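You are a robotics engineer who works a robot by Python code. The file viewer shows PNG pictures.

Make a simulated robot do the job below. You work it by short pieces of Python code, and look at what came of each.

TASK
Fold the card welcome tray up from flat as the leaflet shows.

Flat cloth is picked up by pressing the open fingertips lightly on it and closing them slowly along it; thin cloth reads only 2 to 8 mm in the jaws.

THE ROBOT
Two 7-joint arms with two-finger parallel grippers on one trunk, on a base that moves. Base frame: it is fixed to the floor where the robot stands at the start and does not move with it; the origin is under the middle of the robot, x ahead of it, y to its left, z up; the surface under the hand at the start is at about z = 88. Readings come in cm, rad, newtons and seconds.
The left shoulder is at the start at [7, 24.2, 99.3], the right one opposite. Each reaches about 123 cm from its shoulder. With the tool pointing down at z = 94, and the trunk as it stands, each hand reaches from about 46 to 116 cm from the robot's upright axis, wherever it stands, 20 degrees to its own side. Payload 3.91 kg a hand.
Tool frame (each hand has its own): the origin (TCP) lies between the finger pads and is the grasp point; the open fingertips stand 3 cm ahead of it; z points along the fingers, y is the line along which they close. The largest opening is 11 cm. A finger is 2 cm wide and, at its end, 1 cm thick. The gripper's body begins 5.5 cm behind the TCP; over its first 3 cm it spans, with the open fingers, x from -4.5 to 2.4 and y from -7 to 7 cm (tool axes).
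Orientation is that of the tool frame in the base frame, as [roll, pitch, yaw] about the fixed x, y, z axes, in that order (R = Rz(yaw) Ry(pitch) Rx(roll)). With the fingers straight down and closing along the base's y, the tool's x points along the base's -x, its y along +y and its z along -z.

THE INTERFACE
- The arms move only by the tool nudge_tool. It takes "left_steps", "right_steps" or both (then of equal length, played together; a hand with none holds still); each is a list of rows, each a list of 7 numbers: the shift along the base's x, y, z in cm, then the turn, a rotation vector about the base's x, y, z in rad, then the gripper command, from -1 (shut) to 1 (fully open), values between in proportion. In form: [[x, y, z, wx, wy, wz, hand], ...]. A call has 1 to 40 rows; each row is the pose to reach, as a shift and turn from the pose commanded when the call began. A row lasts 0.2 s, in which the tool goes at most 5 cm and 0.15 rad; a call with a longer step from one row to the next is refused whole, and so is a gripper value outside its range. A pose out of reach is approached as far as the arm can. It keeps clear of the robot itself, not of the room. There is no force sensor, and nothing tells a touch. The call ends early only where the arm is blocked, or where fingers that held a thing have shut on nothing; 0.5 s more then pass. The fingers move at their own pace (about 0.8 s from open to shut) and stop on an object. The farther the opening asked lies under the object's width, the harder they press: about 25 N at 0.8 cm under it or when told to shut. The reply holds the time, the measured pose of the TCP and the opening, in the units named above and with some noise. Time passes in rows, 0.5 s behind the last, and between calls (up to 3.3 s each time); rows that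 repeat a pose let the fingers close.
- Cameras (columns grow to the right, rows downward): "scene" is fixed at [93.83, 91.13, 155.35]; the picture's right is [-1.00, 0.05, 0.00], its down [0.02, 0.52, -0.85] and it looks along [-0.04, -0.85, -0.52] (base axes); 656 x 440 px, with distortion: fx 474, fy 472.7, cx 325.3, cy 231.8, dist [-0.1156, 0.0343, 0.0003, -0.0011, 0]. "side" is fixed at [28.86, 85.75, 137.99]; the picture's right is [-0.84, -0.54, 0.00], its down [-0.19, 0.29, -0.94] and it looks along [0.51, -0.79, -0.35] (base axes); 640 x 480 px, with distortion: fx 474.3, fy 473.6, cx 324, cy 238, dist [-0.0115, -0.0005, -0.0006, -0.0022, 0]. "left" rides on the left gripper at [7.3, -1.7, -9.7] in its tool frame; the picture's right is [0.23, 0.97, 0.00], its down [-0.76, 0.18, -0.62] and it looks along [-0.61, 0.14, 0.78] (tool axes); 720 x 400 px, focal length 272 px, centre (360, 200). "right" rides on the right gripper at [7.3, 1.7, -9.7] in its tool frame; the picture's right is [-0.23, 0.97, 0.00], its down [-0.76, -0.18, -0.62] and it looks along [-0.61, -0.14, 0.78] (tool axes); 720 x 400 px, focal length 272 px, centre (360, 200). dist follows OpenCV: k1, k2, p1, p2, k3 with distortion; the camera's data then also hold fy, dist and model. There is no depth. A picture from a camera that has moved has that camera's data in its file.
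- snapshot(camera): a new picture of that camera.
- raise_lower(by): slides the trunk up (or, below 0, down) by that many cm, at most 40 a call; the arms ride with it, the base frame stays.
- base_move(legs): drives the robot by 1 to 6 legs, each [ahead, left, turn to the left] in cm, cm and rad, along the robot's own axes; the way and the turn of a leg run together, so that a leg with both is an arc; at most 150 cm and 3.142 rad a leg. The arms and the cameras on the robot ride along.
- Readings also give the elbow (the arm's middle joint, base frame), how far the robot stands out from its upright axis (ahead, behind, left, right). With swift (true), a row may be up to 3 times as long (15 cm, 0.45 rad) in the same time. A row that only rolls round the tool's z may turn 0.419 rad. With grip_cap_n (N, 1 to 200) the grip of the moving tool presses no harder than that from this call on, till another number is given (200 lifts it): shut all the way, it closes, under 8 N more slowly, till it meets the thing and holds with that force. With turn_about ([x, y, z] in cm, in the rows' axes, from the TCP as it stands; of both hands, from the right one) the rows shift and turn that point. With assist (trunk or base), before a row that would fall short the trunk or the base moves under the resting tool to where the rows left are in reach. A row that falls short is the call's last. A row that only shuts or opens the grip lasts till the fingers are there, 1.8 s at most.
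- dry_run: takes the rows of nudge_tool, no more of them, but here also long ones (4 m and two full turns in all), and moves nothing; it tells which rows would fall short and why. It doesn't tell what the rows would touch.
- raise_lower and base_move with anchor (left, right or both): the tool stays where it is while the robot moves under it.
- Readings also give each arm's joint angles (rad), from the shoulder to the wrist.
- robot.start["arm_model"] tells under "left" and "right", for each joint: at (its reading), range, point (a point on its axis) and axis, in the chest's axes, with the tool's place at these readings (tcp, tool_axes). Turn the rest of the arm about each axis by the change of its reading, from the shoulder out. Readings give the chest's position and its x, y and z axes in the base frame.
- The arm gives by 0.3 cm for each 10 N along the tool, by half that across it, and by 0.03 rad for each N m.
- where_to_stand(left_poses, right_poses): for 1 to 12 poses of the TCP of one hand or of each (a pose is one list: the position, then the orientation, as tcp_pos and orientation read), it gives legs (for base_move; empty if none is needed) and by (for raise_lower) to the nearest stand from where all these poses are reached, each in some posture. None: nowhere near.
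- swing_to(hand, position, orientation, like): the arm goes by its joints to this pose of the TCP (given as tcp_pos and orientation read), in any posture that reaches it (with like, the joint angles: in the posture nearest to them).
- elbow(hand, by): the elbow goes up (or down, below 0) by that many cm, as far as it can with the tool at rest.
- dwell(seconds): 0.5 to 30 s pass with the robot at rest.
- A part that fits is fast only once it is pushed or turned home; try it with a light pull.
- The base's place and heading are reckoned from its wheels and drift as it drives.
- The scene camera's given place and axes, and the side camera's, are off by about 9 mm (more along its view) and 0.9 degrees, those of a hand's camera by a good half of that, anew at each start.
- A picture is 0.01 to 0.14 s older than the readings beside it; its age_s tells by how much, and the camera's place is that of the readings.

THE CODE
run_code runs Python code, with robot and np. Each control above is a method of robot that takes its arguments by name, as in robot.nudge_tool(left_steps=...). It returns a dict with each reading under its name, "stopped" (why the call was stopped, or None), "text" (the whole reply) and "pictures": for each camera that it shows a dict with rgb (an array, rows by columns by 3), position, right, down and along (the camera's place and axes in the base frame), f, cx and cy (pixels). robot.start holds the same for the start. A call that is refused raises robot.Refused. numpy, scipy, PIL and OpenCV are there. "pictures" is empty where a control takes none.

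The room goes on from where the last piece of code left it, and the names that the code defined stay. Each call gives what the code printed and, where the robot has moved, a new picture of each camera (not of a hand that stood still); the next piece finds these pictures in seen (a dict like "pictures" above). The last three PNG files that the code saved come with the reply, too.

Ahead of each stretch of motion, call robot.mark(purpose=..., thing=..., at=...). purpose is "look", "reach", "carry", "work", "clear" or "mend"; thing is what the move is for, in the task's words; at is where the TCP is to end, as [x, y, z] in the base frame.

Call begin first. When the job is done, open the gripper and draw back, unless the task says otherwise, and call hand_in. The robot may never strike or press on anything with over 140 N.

Request:
begin()

```text
The code runs in /workdir/runs/start0.
time: 0.0
left_tcp_pos: [62.34, 14.83, 114.48]
left_orientation: [3.14, -0.002, 3.141]
left_gripper_width: 11.0
left_joint angles: [1.822, 0.726, -1.171, 1.939, -1.164, 2.011, -1.799]
left_elbow: [48.06, 57.73, 111.22]
right_tcp_pos: [62.59, -34.51, 120.0]
right_orientation: [3.14, -0.002, -3.142]
right_gripper_width: 10.99
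right_joint angles: [2.149, 1.026, -1.491, 1.855, -1.093, 2.012, -2.19]
right_elbow: [33.13, -68.62, 116.72]
trunk travel left (down, up): [-43.8, 50.2]
robot x, y, heading: [0.24, -0.11, -0.0]
stands out: [69.0, 27.0, 66.6, 77.3]
chest position: [0.91, -0.09, 99.23]
chest axes: [[1.0, 0.0, -0.0086], [0.0, 1.0, 0.0012], [0.0086, -0.0012, 1.0]]
at 0 s; pictures: scene, right, left, side
```

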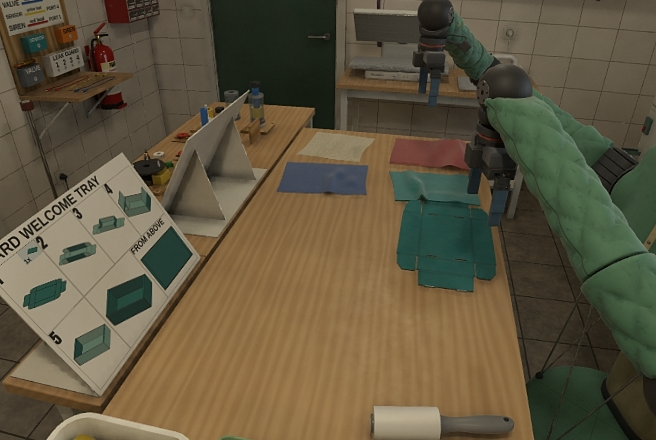

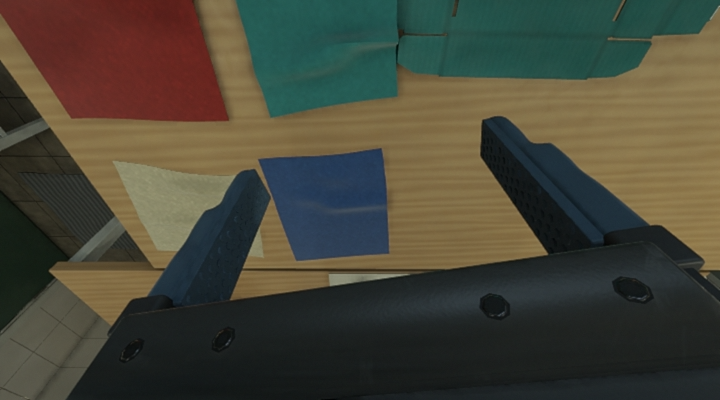

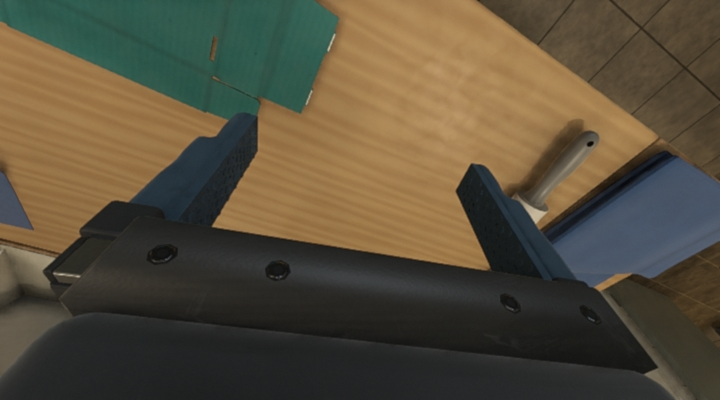

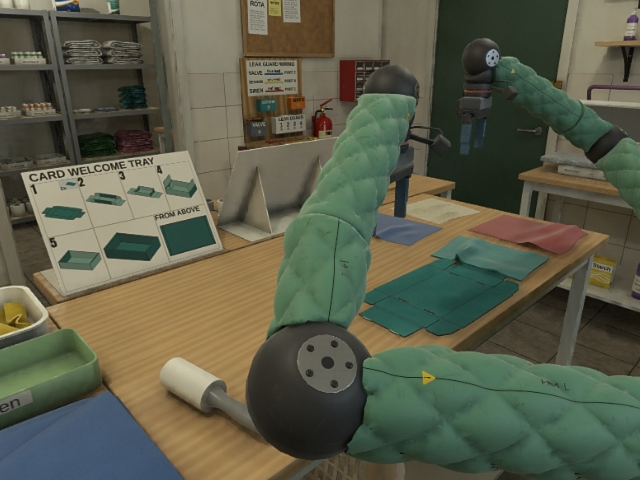

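```python
import cv2, json
from PIL import Image
S=robot.start
print(S.keys())
P=S['pictures']
for k,v in P.items():
    print(k,{a:(b if a!='rgb' else b.shape) for a,b in v.items()})
def crop(im,x0,y0,x1,y1,s,name):
    c=im[y0:y1,x0:x1]
    c=cv2.resize(c,None,fx=s,fy=s,interpolation=cv2.INTER_CUBIC)
    Image.fromarray(c).save(name)
crop(P['scene']['rgb'],0,140,220,410,4,'a.png')
crop(P['side']['rgb'],10,140,240,310,5,'b.png')
crop(P['scene']['rgb'],370,160,520,310,7,'c.png')
print(S['arm_model'])
```

```text
dict_keys(['stopped', 'text', 'time', 'left_tcp_pos', 'left_orientation', 'left_gripper_width', 'left_joint angles', 'left_elbow', 'right_tcp_pos', 'right_orientation', 'right_gripper_width', 'right_joint angles', 'right_elbow', 'trunk travel left (down, up)', 'robot x, y, heading', 'stands out', 'chest position', 'chest axes', 'pictures', 'arm_model'])
scene {'position': array([ 93.83,  91.13, 155.35]), 'right': array([-0.999 ,  0.0454,  0.    ]), 'down': array([ 0.0238,  0.524 , -0.8514]), 'along': array([-0.0387, -0.8505, -0.5246]), 'f': 474.0, 'cx': 325.3, 'cy': 231.8, 'fy': 472.7, 'dist': array([-0.1156,  0.0343,  0.0003, -0.0011,  0.    ]), 'model': 'radial', 'age_s': 0.078, 'rgb': (440, 656, 3)}
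right {'position': array([ 55.2 , -32.85, 129.76]), 'right': array([0.2274, 0.9738, 0.0019]), 'down': array([ 0.7615, -0.1791,  0.6231]), 'along': array([ 0.6071, -0.1402, -0.7822]), 'f': 271.9, 'cx': 360.0, 'cy': 200.0, 'age_s': 0.083, 'rgb': (400, 720, 3)}
left {'position': array([ 55.16,  13.22, 124.11]), 'right': array([-0.2272,  0.9739,  0.0018]), 'down': array([0.7623, 0.1767, 0.6228]), 'along': array([ 0.6061,  0.1428, -0.7824]), 'f': 271.9, 'cx': 360.0, 'cy': 200.0, 'age_s': 0.082, 'rgb': (400, 720, 3)}
side {'position': array([ 28.86,  85.75, 137.99]), 'right': array([-0.8409, -0.5411,  0.    ]), 'down': array([-0.1869,  0.2905, -0.9385]), 'along': array([ 0.5078, -0.7892, -0.3454]), 'f': 474.3, 'cx': 324.0, 'cy': 238.0, 'fy': 473.6, 'dist': array([-0.0115, -0.0005, -0.0006, -0.0022,  0.    ]), 'model': 'radial', 'age_s': 0.09, 'rgb': (480, 640, 3)}
{'left': {'at': [1.82195, 0.72623, -1.17059, 1.93889, -1.16483, 2.01027, -1.79856], 'range': [[-1.15192, 2.96706], [-0.40143, 2.56563], [-2.56563, 2.56563], [0.03491, 2.51327], [-2.86234, 2.86234], [-2.00713, 2.00713], [-3.00197, 3.00197]], 'point': [[6.15, 15.71, 0.11], [6.15, 24.37, 0.1], [17.87, 35.15, 3.2], [47.05, 57.74, 12.43], [53.37, 45.05, 20.67], [60.09, 15.15, 35.26], [60.18, 15.14, 29.76]], 'axis': [[0.0, -1.0, 0.0012], [-0.2569, 0.0012, 0.9664], [-0.7226, -0.6643, -0.1913], [0.4866, -0.2923, -0.8232], [-0.1981, 0.8809, -0.4299], [0.9739, 0.2266, 0.0155], [-0.0162, 0.0012, 0.9999]], 'slides': [False, False, False, False, False, False, False], 'tcp': [60.4, 15.13, 16.26], 'tool_axes': [[-0.9999, -0.0008, -0.0162], [-0.0008, 1.0, -0.0013], [0.0162, -0.0012, -0.9999]]}, 'right': {'at': [2.14902, 1.02556, -1.49121, 1.85494, -1.09205, 2.01306, -2.19039], 'range': [[-1.15192, 2.96706], [-0.40143, 2.56563], [-2.56563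, 2.56563], [0.03491, 2.51327], [-2.86234, 2.86234], [-2.00713, 2.00713], [-3.00197, 3.00197]], 'point': [[6.14, -15.47, 0.15], [6.14, -24.13, 0.16], [13.15, -38.0, 4.83], [31.97, -68.43, 17.74], [42.48, -59.17, 26.28], [60.06, -34.17, 41.05], [60.15, -34.18, 35.55]], 'axis': [[0.0, -1.0, 0.0012], [0.5537, -0.001, -0.8327], [0.4319, -0.8546, 0.2882], [-0.6086, -0.0403, 0.7924], [0.5179, 0.7364, 0.4352], [-0.8139, 0.5808, -0.0143], [0.0163, -0.0018, -0.9999]], 'slides': [False, False, False, False, False, False, False], 'tcp': [60.37, -34.2, 22.05], 'tool_axes': [[-0.9999, 0.0001, -0.0163], [0.0001, 1.0, -0.0018], [0.0163, -0.0018, -0.9999]]}}
at 0 s; pictures: a.png, b.png, c.png
```

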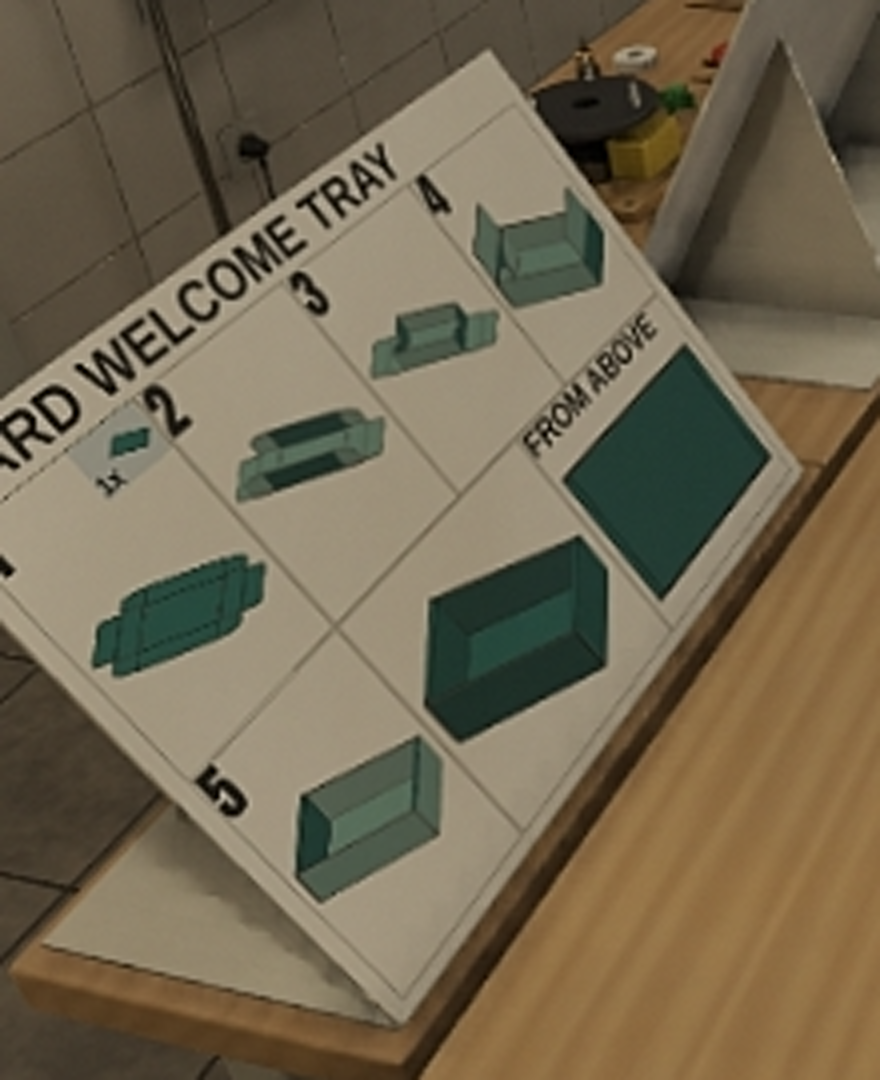

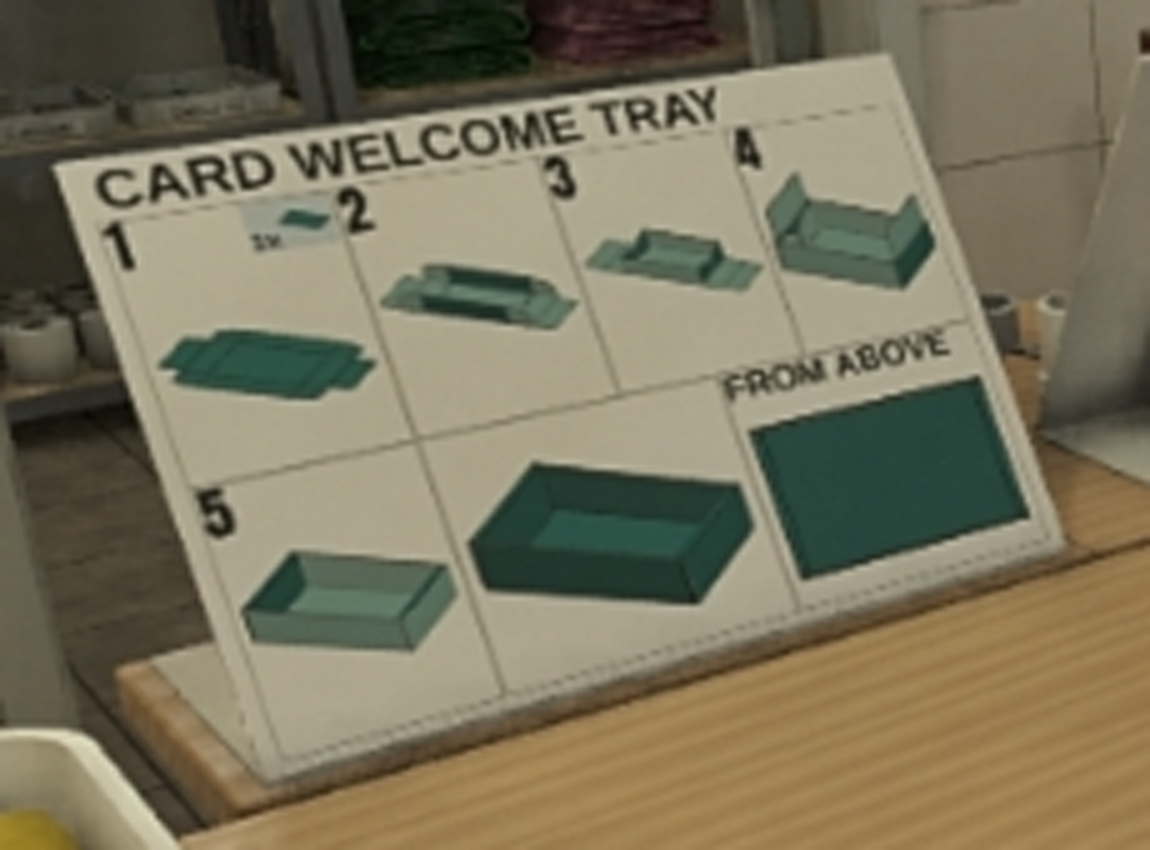

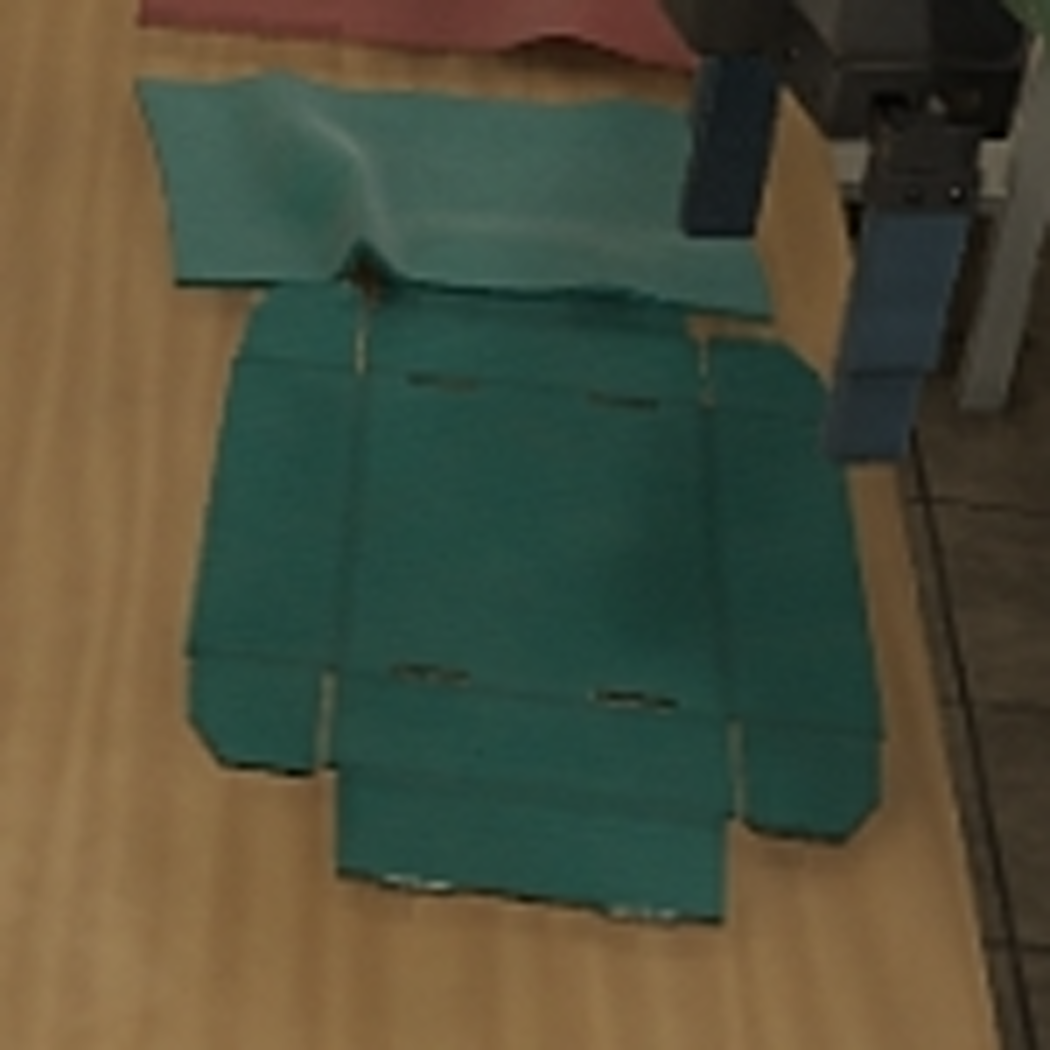

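```python
def proj(cam,X):
    X=np.atleast_2d(np.array(X,float))
    d=X-cam['position']
    x=d@cam['right'];y=d@cam['down'];z=d@cam['along']
    z=np.where(z<1e-3,1e-3,z)
    x=x/z;y=y/z
    if 'dist' in cam:
        k1,k2,p1,p2,k3=cam['dist'];r2=x*x+y*y
        f=1+k1*r2+k2*r2*r2+k3*r2**3
        x,y=x*f+2*p1*x*y+p2*(r2+2*x*x), y*f+p1*(r2+2*y*y)+2*p2*x*y
    return np.stack([cam['cx']+cam['f']*x,cam['cy']+cam.get('fy',cam['f'])*y],1)
def ray(cam,uv):
    u,v=uv
    if 'dist' in cam:
        K=np.array([[cam['f'],0,cam['cx']],[0,cam['fy'],cam['cy']],[0,0,1]])
        x,y=cv2.undistortPoints(np.array([[[u,v]]],float),K,np.array(cam['dist']))[0,0]
    else:
        x=(u-cam['cx'])/cam['f'];y=(v-cam['cy'])/cam['f']
    d=x*cam['right']+y*cam['down']+cam['along']
    return d/np.linalg.norm(d)
def onz(cam,uv,z):
    d=ray(cam,uv);t=(z-cam['position'][2])/d[2]
    return cam['position']+t*d
def tri(obs):
    A=np.zeros((3,3));b=np.zeros(3)
    for cam,uv in obs:
        d=ray(cam,uv);M=np.eye(3)-np.outer(d,d);A+=M;b+=M@cam['position']
    X=np.linalg.solve(A,b)
    return X,[float(np.linalg.norm(np.cross(X-c['position'],ray(c,uv)))) for c,uv in obs]
def topview(cam,z,xr,yr,s=20,grid=5):
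    # image: up = +x, left = +y
    xs=np.arange(xr[1],xr[0],-1/s);ys=np.arange(yr[1],yr[0],-1/s)
    XX,YY=np.meshgrid(xs,ys,indexing='ij')
    uv=proj(cam,np.stack([XX.ravel(),YY.ravel(),np.full(XX.size,z)],1)).astype(np.float32)
    im=cv2.remap(cam['rgb'],uv[:,0].reshape(XX.shape),uv[:,1].reshape(XX.shape),cv2.INTER_CUBIC)
    im=np.clip(im.astype(float)*1.5,0,255).astype(np.uint8)
    if grid:
        for x in range(int(np.ceil(xr[0]/grid)*grid),int(xr[1])+1,grid):
            for y in range(int(np.ceil(yr[0]/grid)*grid),int(yr[1])+1,grid):
                cv2.drawMarker(im,(int((yr[1]-y)*s),int((xr[1]-x)*s)),(255,255,0),cv2.MARKER_CROSS,6,1)
            cv2.putText(im,str(x),(2,int((xr[1]-x)*s)),0,0.45,(255,255,255),1)
        for y in range(int(np.ceil(yr[0]/grid)*grid),int(yr[1])+1,grid):
            cv2.putText(im,str(y),(int((yr[1]-y)*s),12),0,0.45,(255,255,255),1)
    return im
def save(im,n): Image.fromarray(im).save(n)
ims=[topview(P[k],88,(42,90),(-50,15),12) for k in ['scene','side','left','right']]
save(np.vstack([np.hstack(ims[:2]),np.hstack(ims[2:])]),'a.png')
crop(P['right']['rgb'],340,0,720,130,4,'b.png')
crop(P['left']['rgb'],0,0,380,140,4,'c.png')
```

```text
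at 0 s; pictures: a.png, b.png, c.png
```

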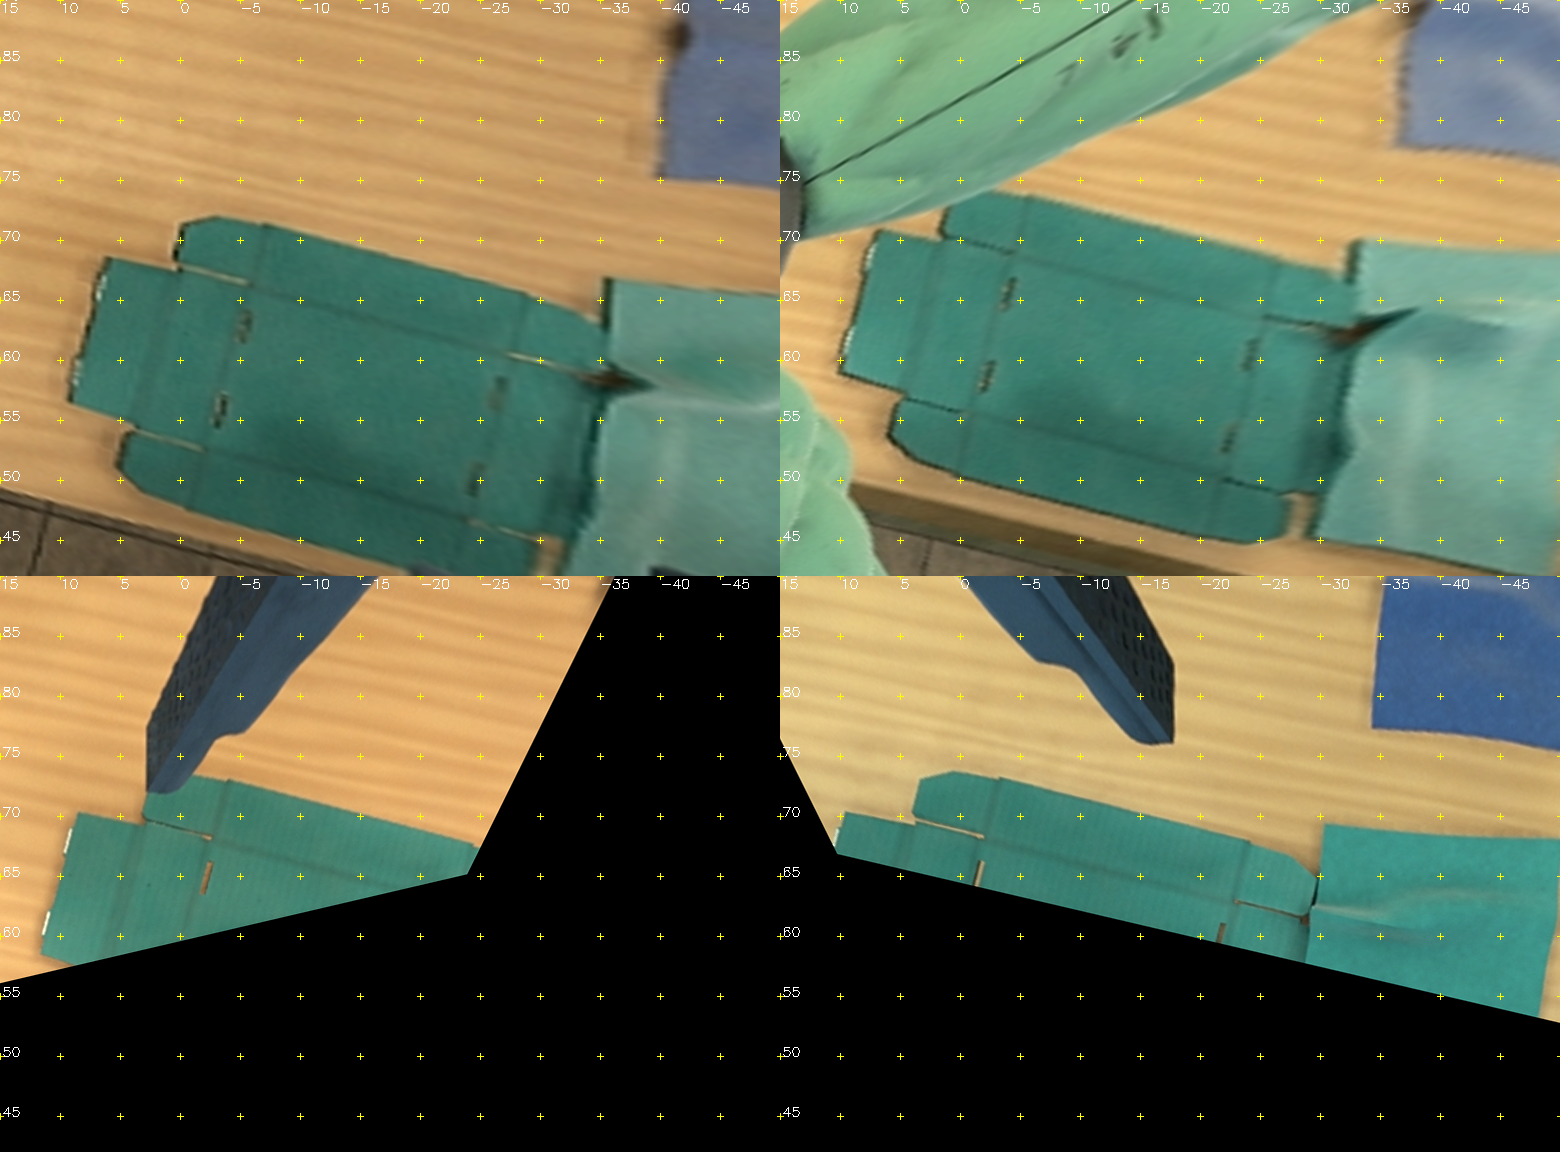

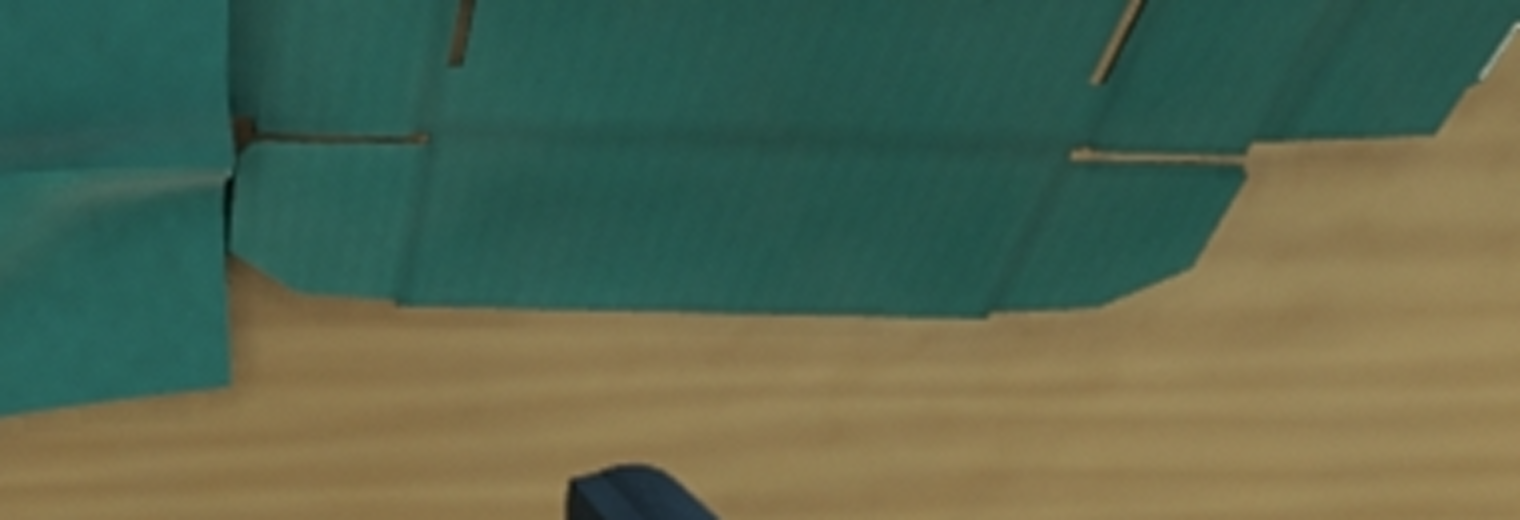

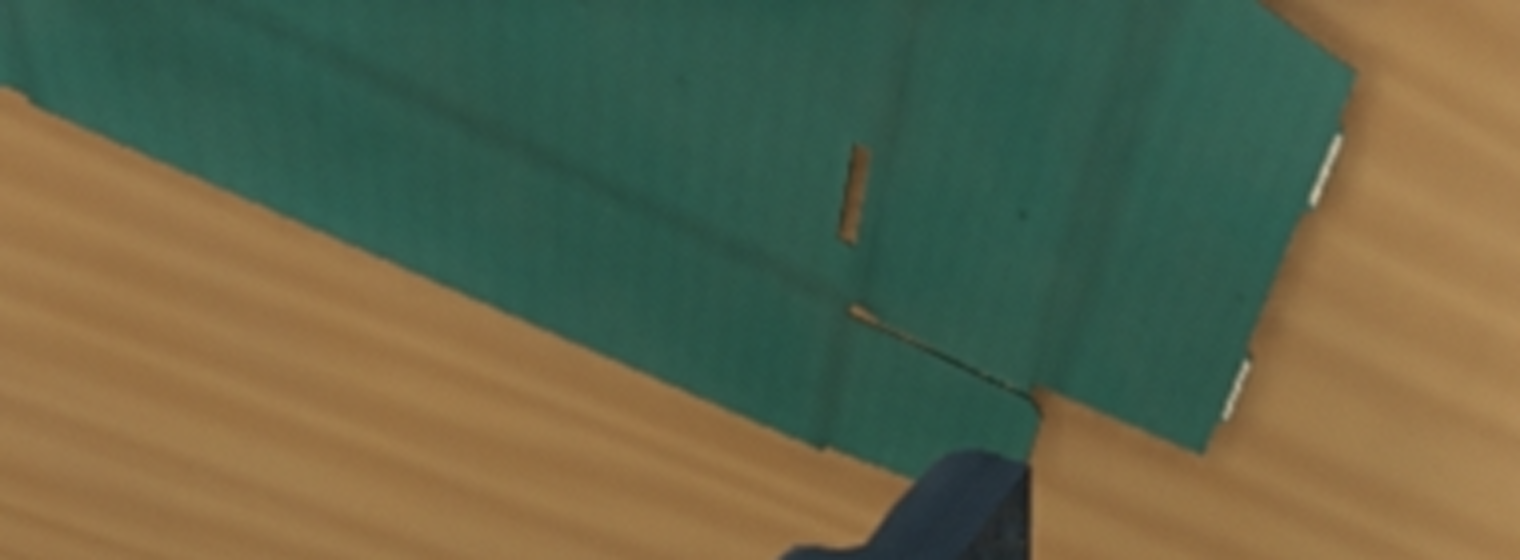

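```python
import time
def snap(cam,n=1):
    acc=None
    for i in range(n):
        r=robot.snapshot(camera=cam)
        p=r['pictures'][cam]
        acc=p['rgb'].astype(float) if acc is None else acc+p['rgb']
    p=dict(p);p['rgb']=(acc/n+0.5).astype(np.uint8)
    p['read']={k:v for k,v in r.items() if k not in('pictures','text')}
    return p
t=time.time()
A0={k:snap(k,4) for k in ['scene','side','left','right']}
print(time.time()-t)
print(A0['left']['read'])
def crop(im,x0,y0,x1,y1,s,name=None,gain=1.5,tick=10):
    c=im[y0:y1,x0:x1]
    c=cv2.resize(c,None,fx=s,fy=s,interpolation=cv2.INTER_CUBIC)
    c=np.clip(c.astype(float)*gain,0,255).astype(np.uint8)
    if tick:
        for x in range(-(-x0//tick)*tick,x1,tick):
            X=int((x-x0+.5)*s);cv2.line(c,(X,0),(X,6),(255,255,0),1)
            if x%(2*tick)==0: cv2.putText(c,str(x),(X-12,18),0,0.4,(255,255,0),1)
        for y in range(-(-y0//tick)*tick,y1,tick):
            Y=int((y-y0+.5)*s);cv2.line(c,(0,Y),(6,Y),(255,255,0),1)
            if y%(2*tick)==0: cv2.putText(c,str(y),(8,Y+4),0,0.4,(255,255,0),1)
    if name: save(c,name)
    return c
crop(A0['scene']['rgb'],390,190,510,300,10,'a.png')
crop(A0['side']['rgb'],355,240,530,345,8,'b.png')
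```

```text
10.129610538482666
{'stopped': None, 'taken': ''}
at 0 s; pictures: a.png, b.png
```

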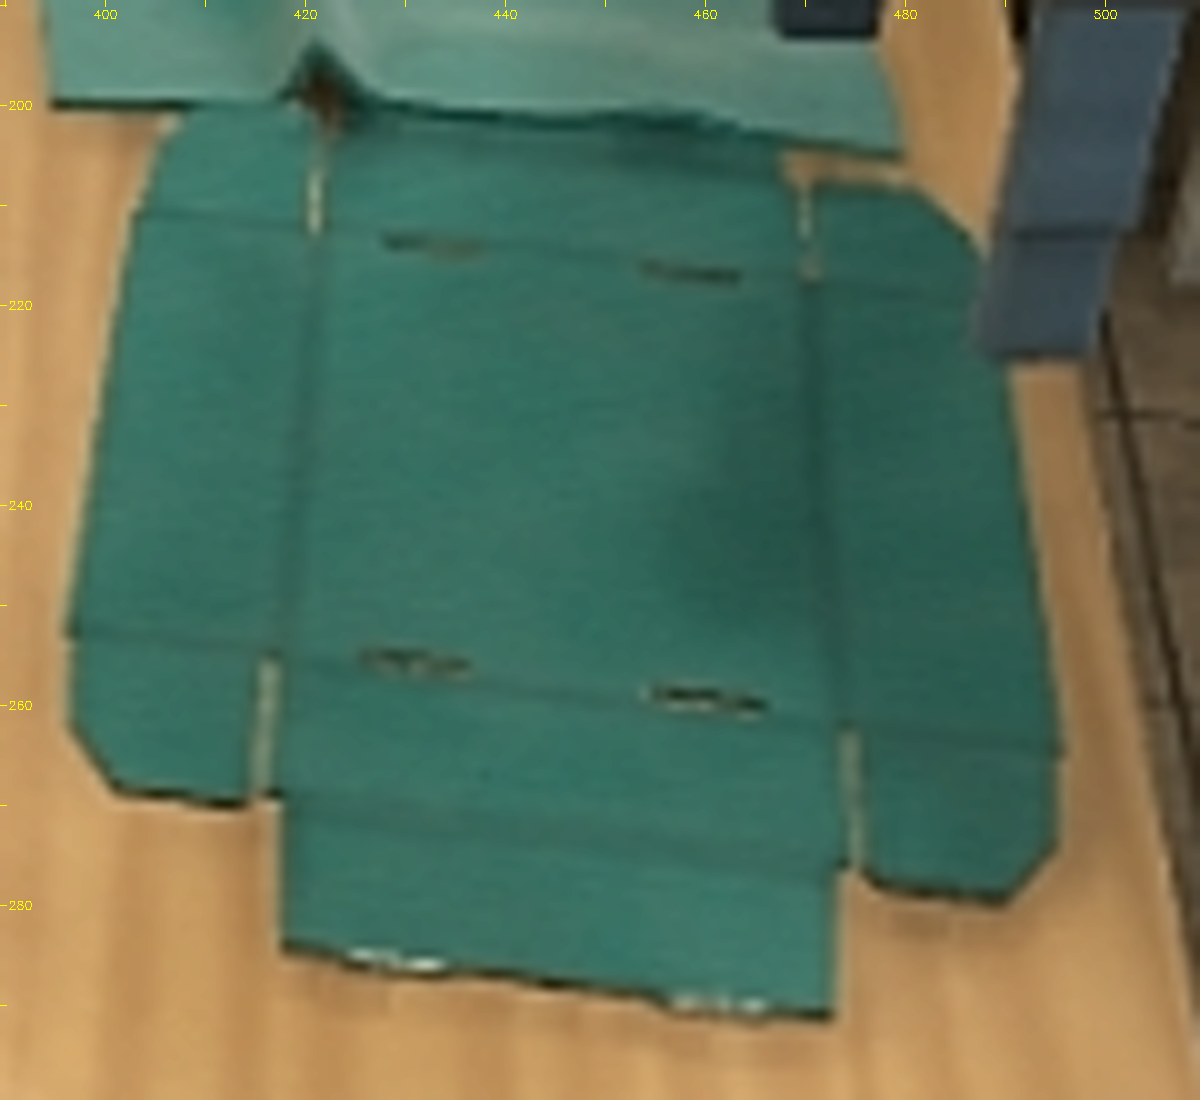

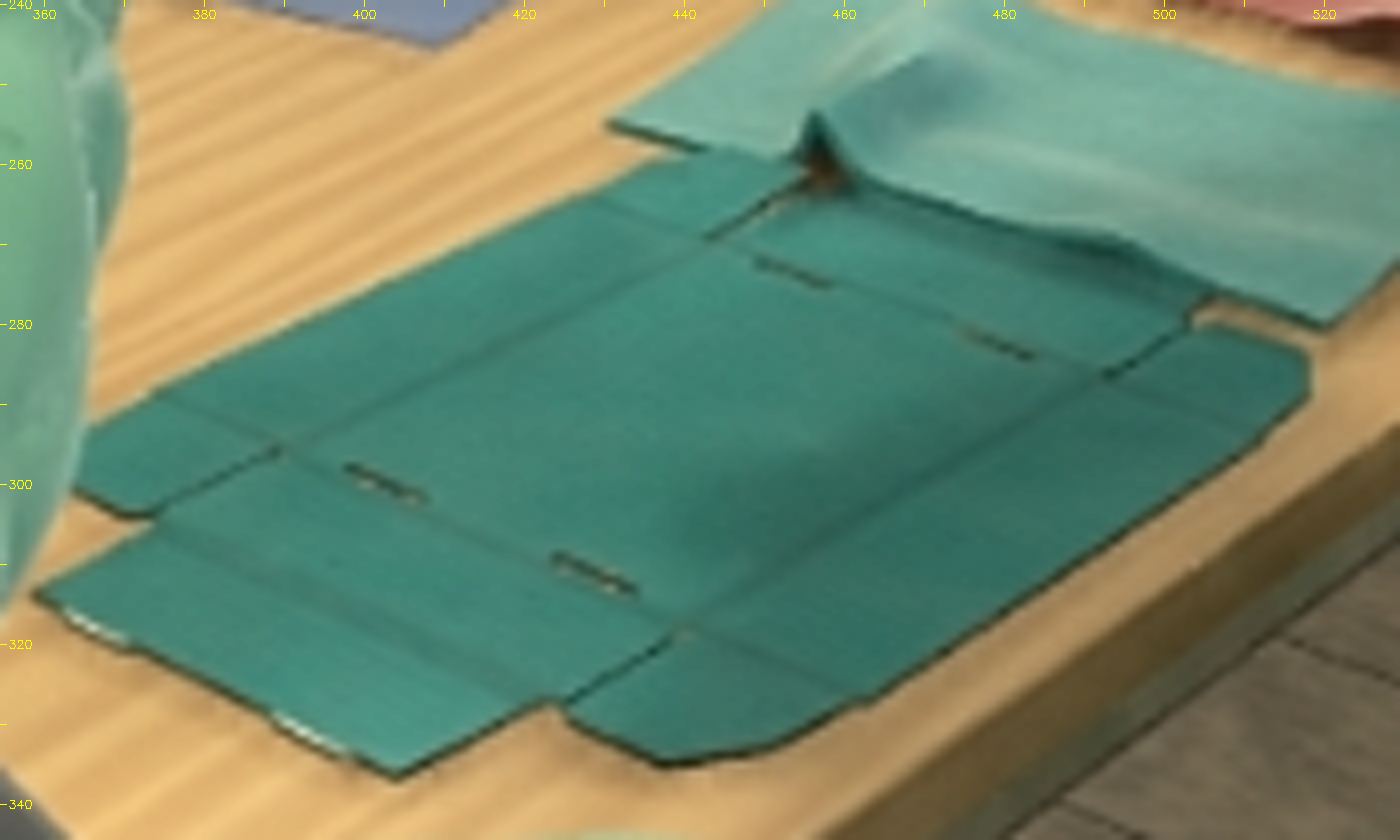

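```python
crop(A0['left']['rgb'],170,0,350,130,8,'a.png')
crop(A0['right']['rgb'],560,0,720,100,8,'b.png')
crop(A0['right']['rgb'],360,0,480,110,8,'c.png')
```

```text
at 0 s; pictures: a.png, b.png, c.png
```

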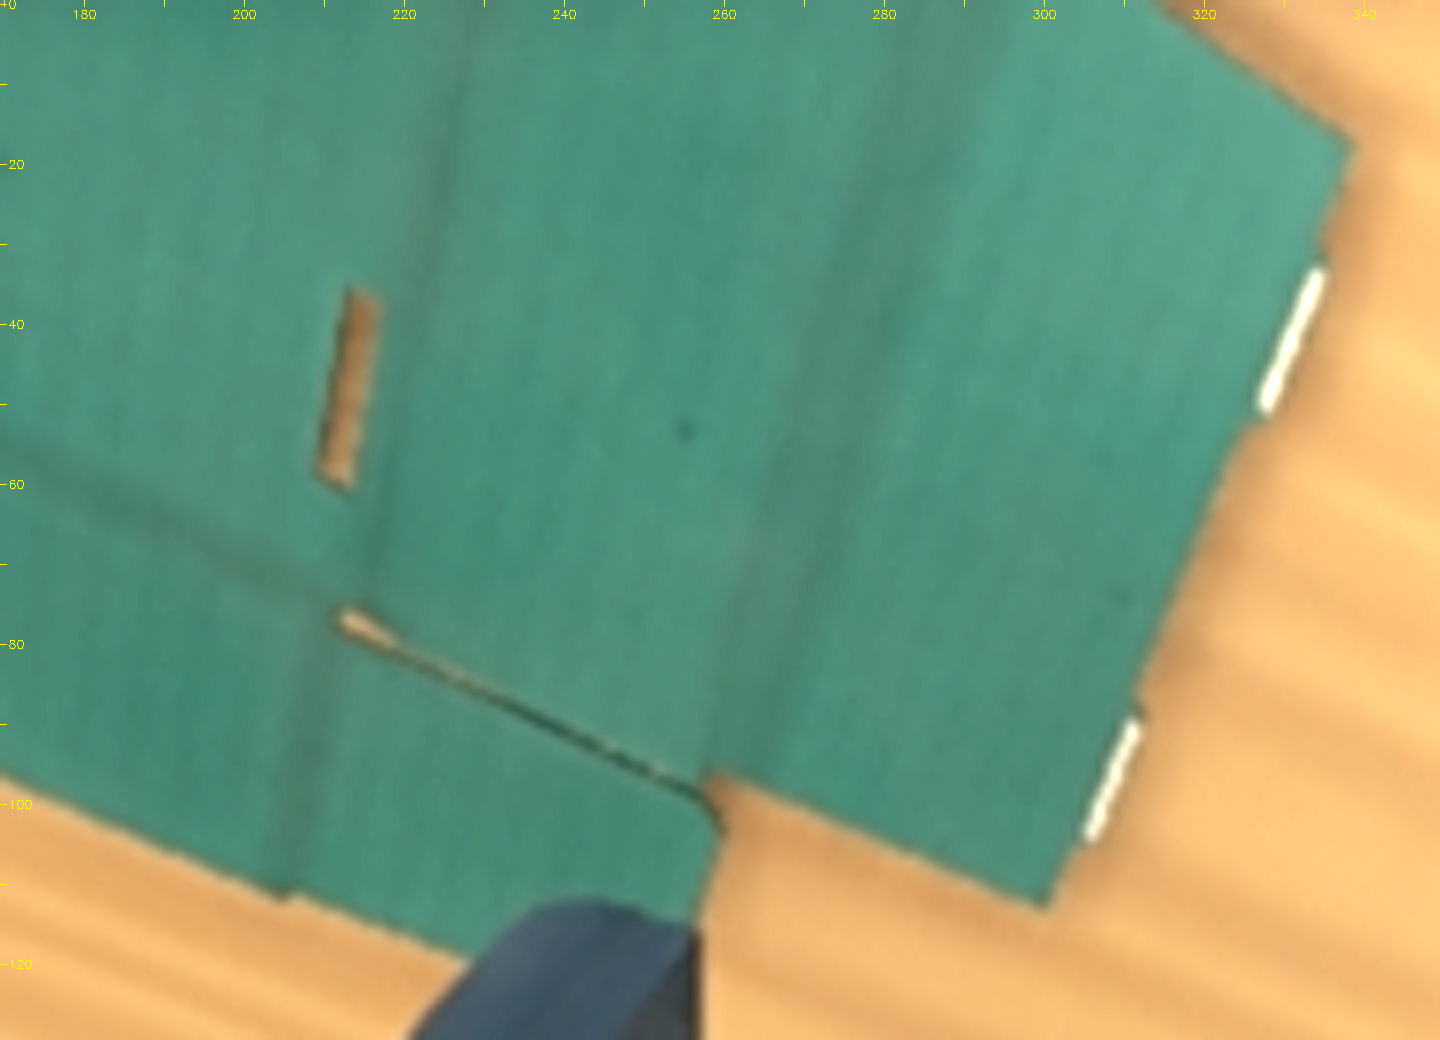

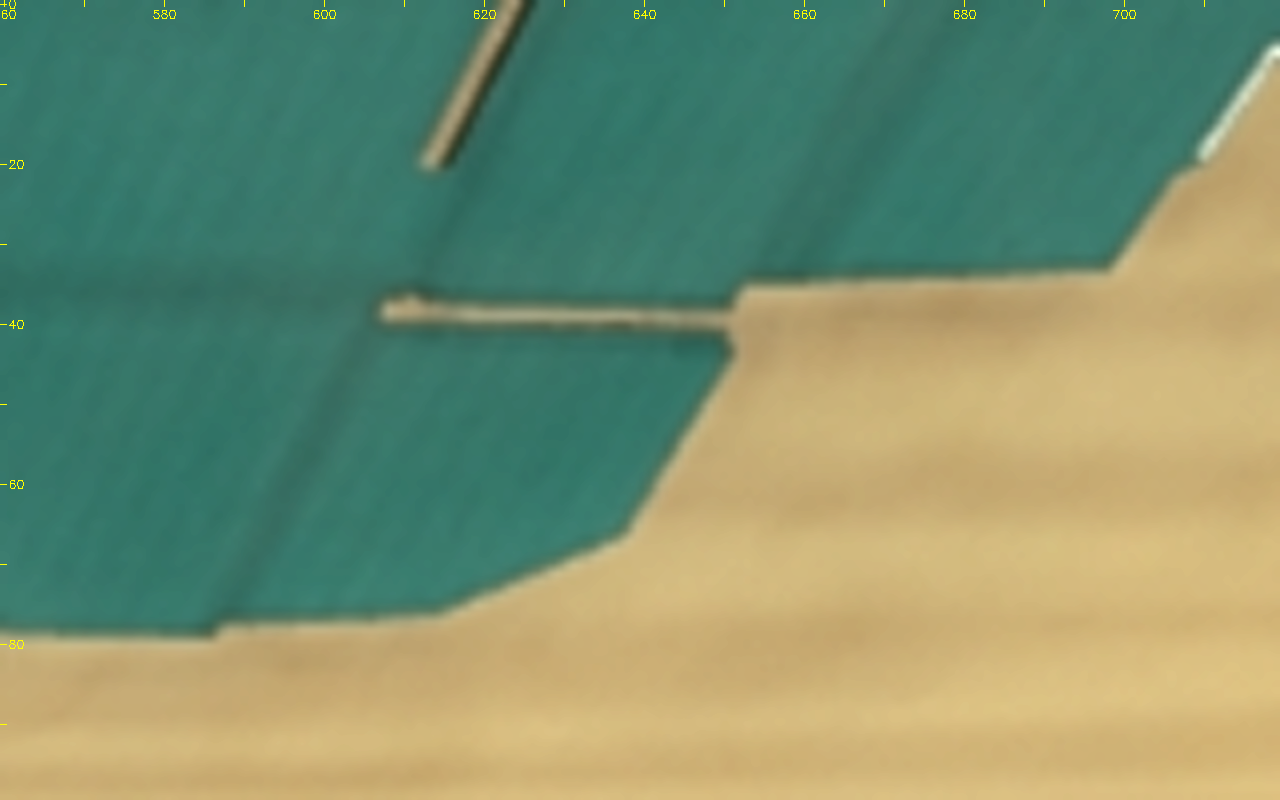

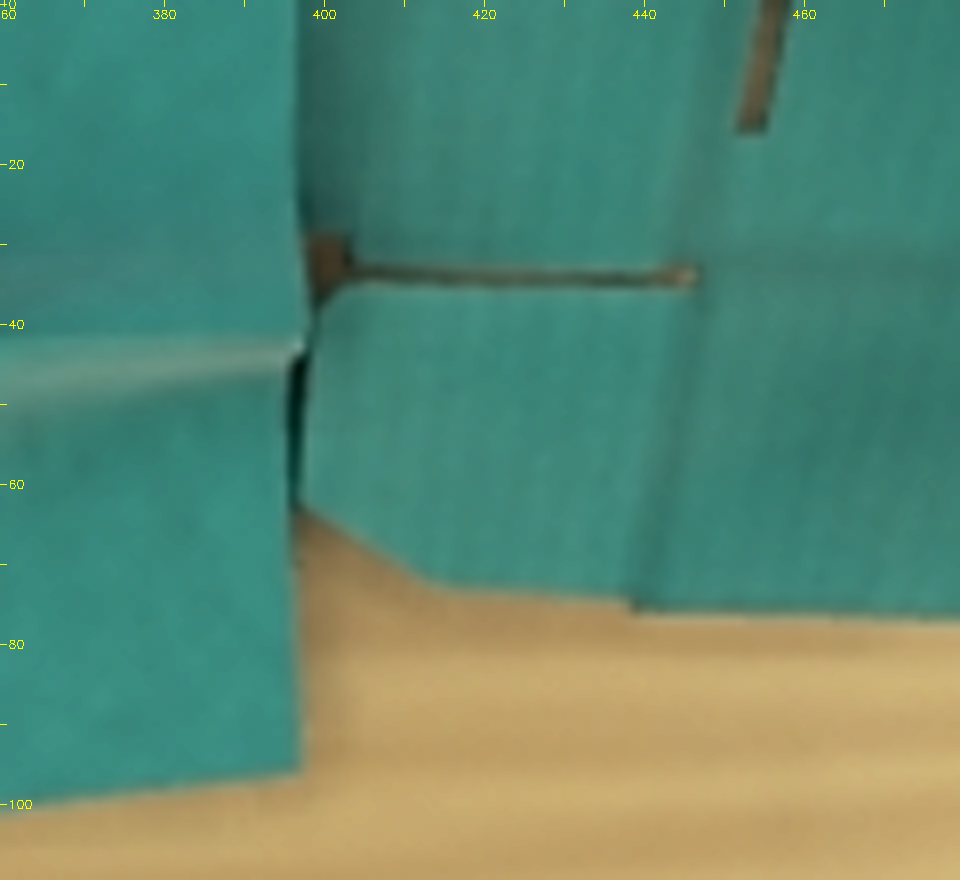

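```python
a=crop(A0['scene']['rgb'],405,50,465,120,10)
b=crop(A0['scene']['rgb'],455,160,515,230,10)
c=crop(A0['side']['rgb'],445,100,505,170,10)
d=crop(A0['side']['rgb'],375,160,435,230,10)
save(np.vstack([np.hstack([a,b]),np.hstack([c,d])]),'a.png')
crop(A0['scene']['rgb'],270,115,490,215,7,'b.png')
crop(A0['side']['rgb'],365,185,620,290,6,'c.png')
```

```text
at 0 s; pictures: a.png, b.png, c.png
```

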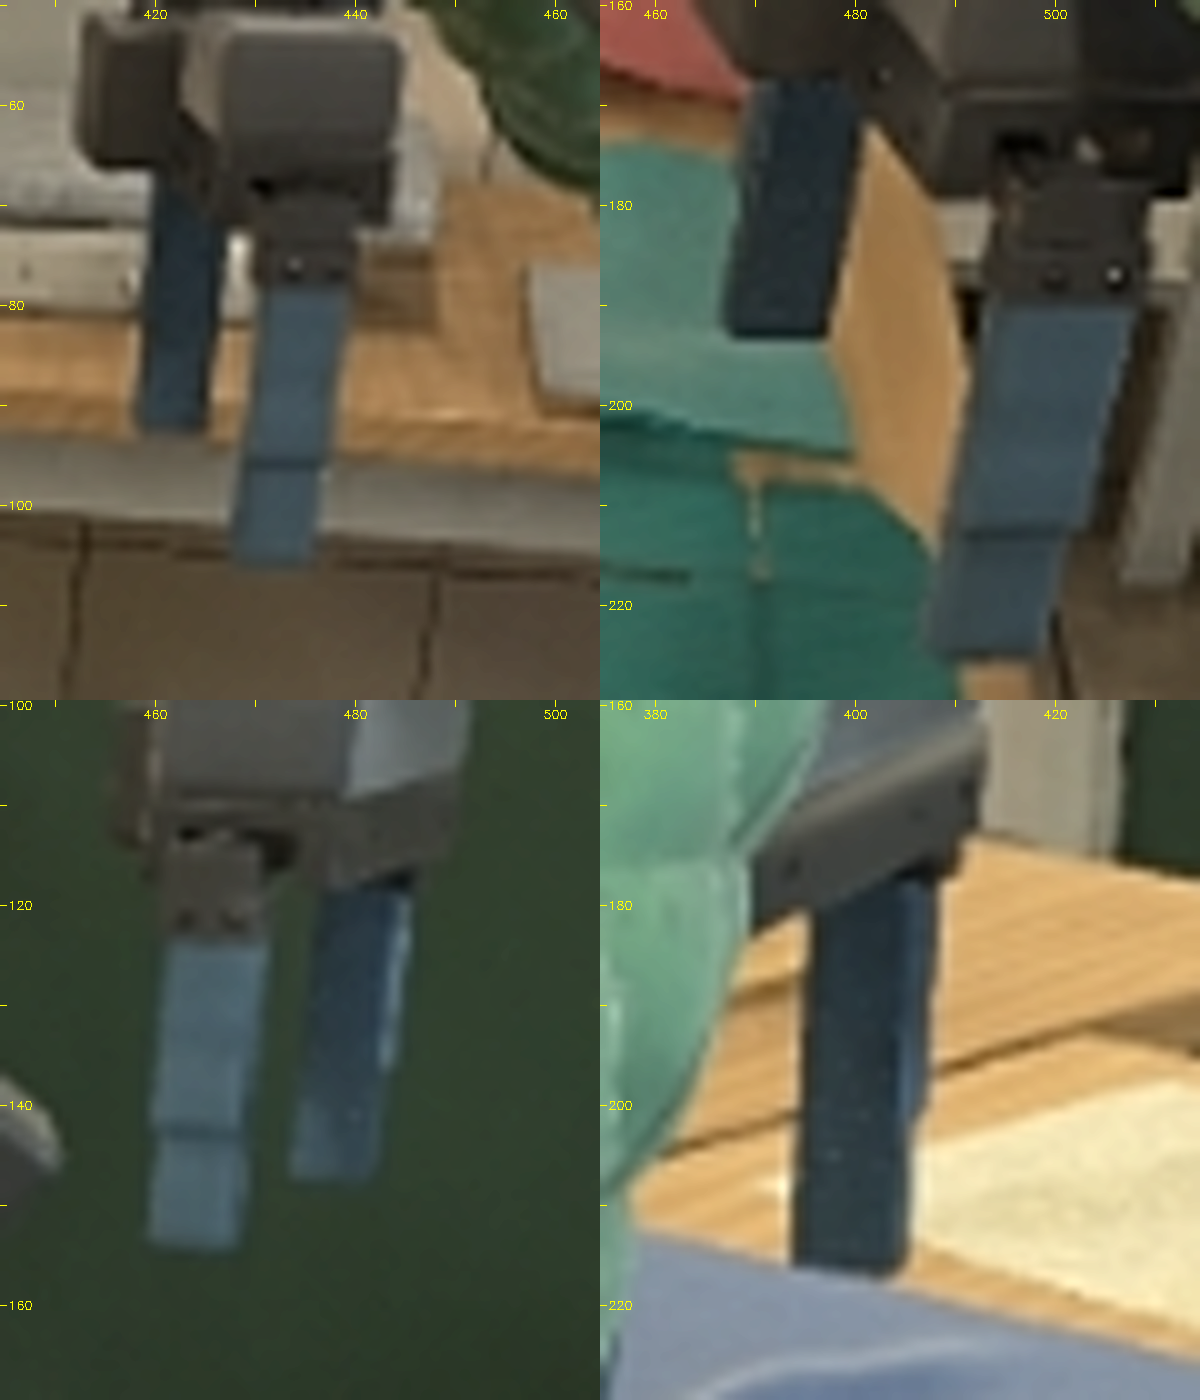

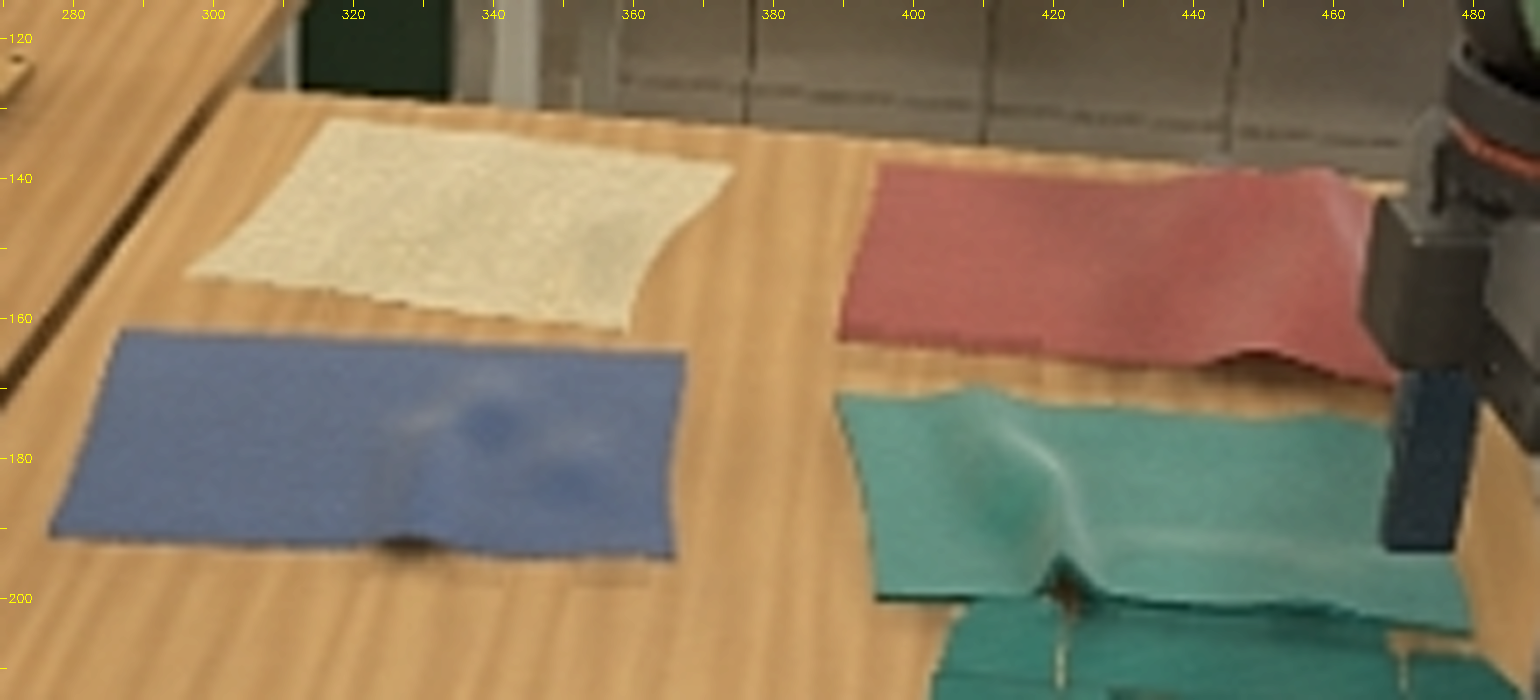

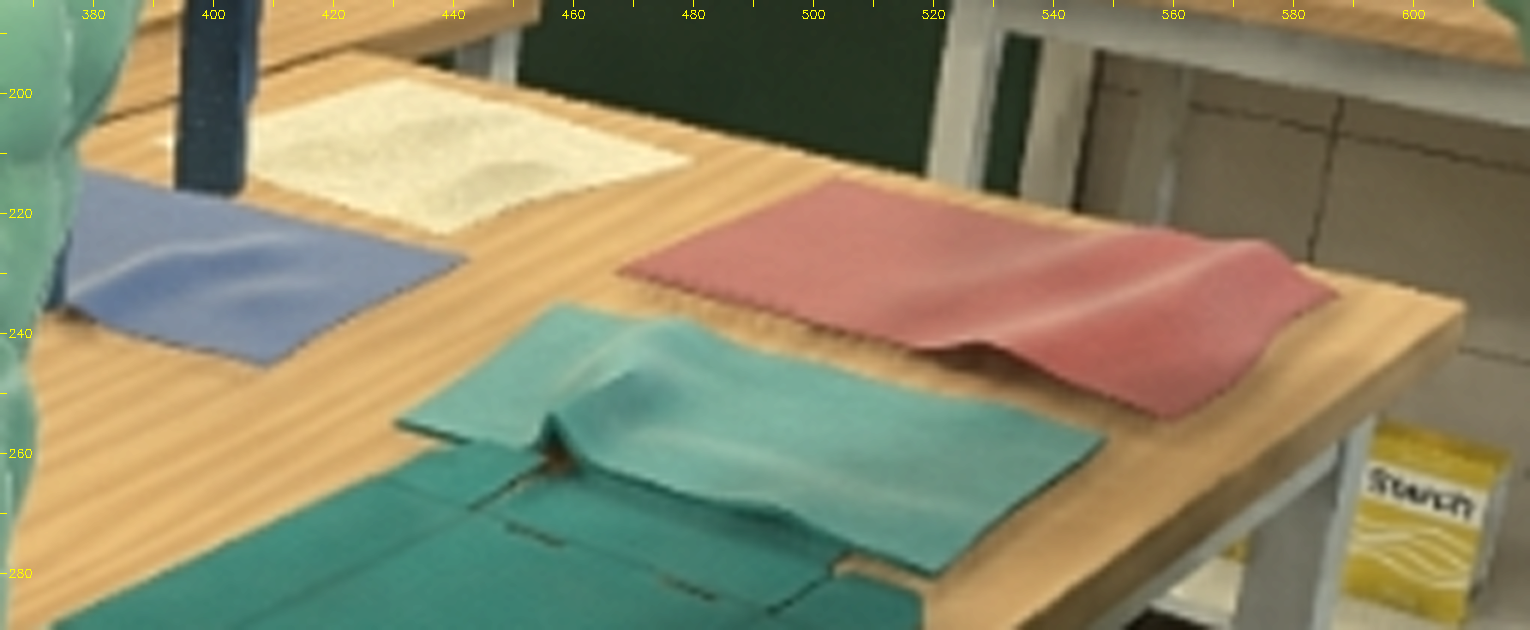

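```python
crop(A0['right']['rgb'],40,90,420,290,4,'a.png',gain=1.3)
a=crop(A0['left']['rgb'],440,110,620,240,5)
b=crop(A0['scene']['rgb'],355,390,535,440,5)
save(np.vstack([a,b]),'b.png')
a=crop(A0['right']['rgb'],215,155,285,225,10,gain=2.5)
b=crop(A0['right']['rgb'],465,105,535,175,10,gain=2.5)
c=crop(A0['left']['rgb'],210,100,280,170,10,gain=2.5)
d=crop(A0['left']['rgb'],440,150,510,220,10,gain=2.5)
save(np.vstack([np.hstack([a,b]),np.hstack([c,d])]),'c.png')
```

```text
at 0 s; pictures: a.png, b.png, c.png
```

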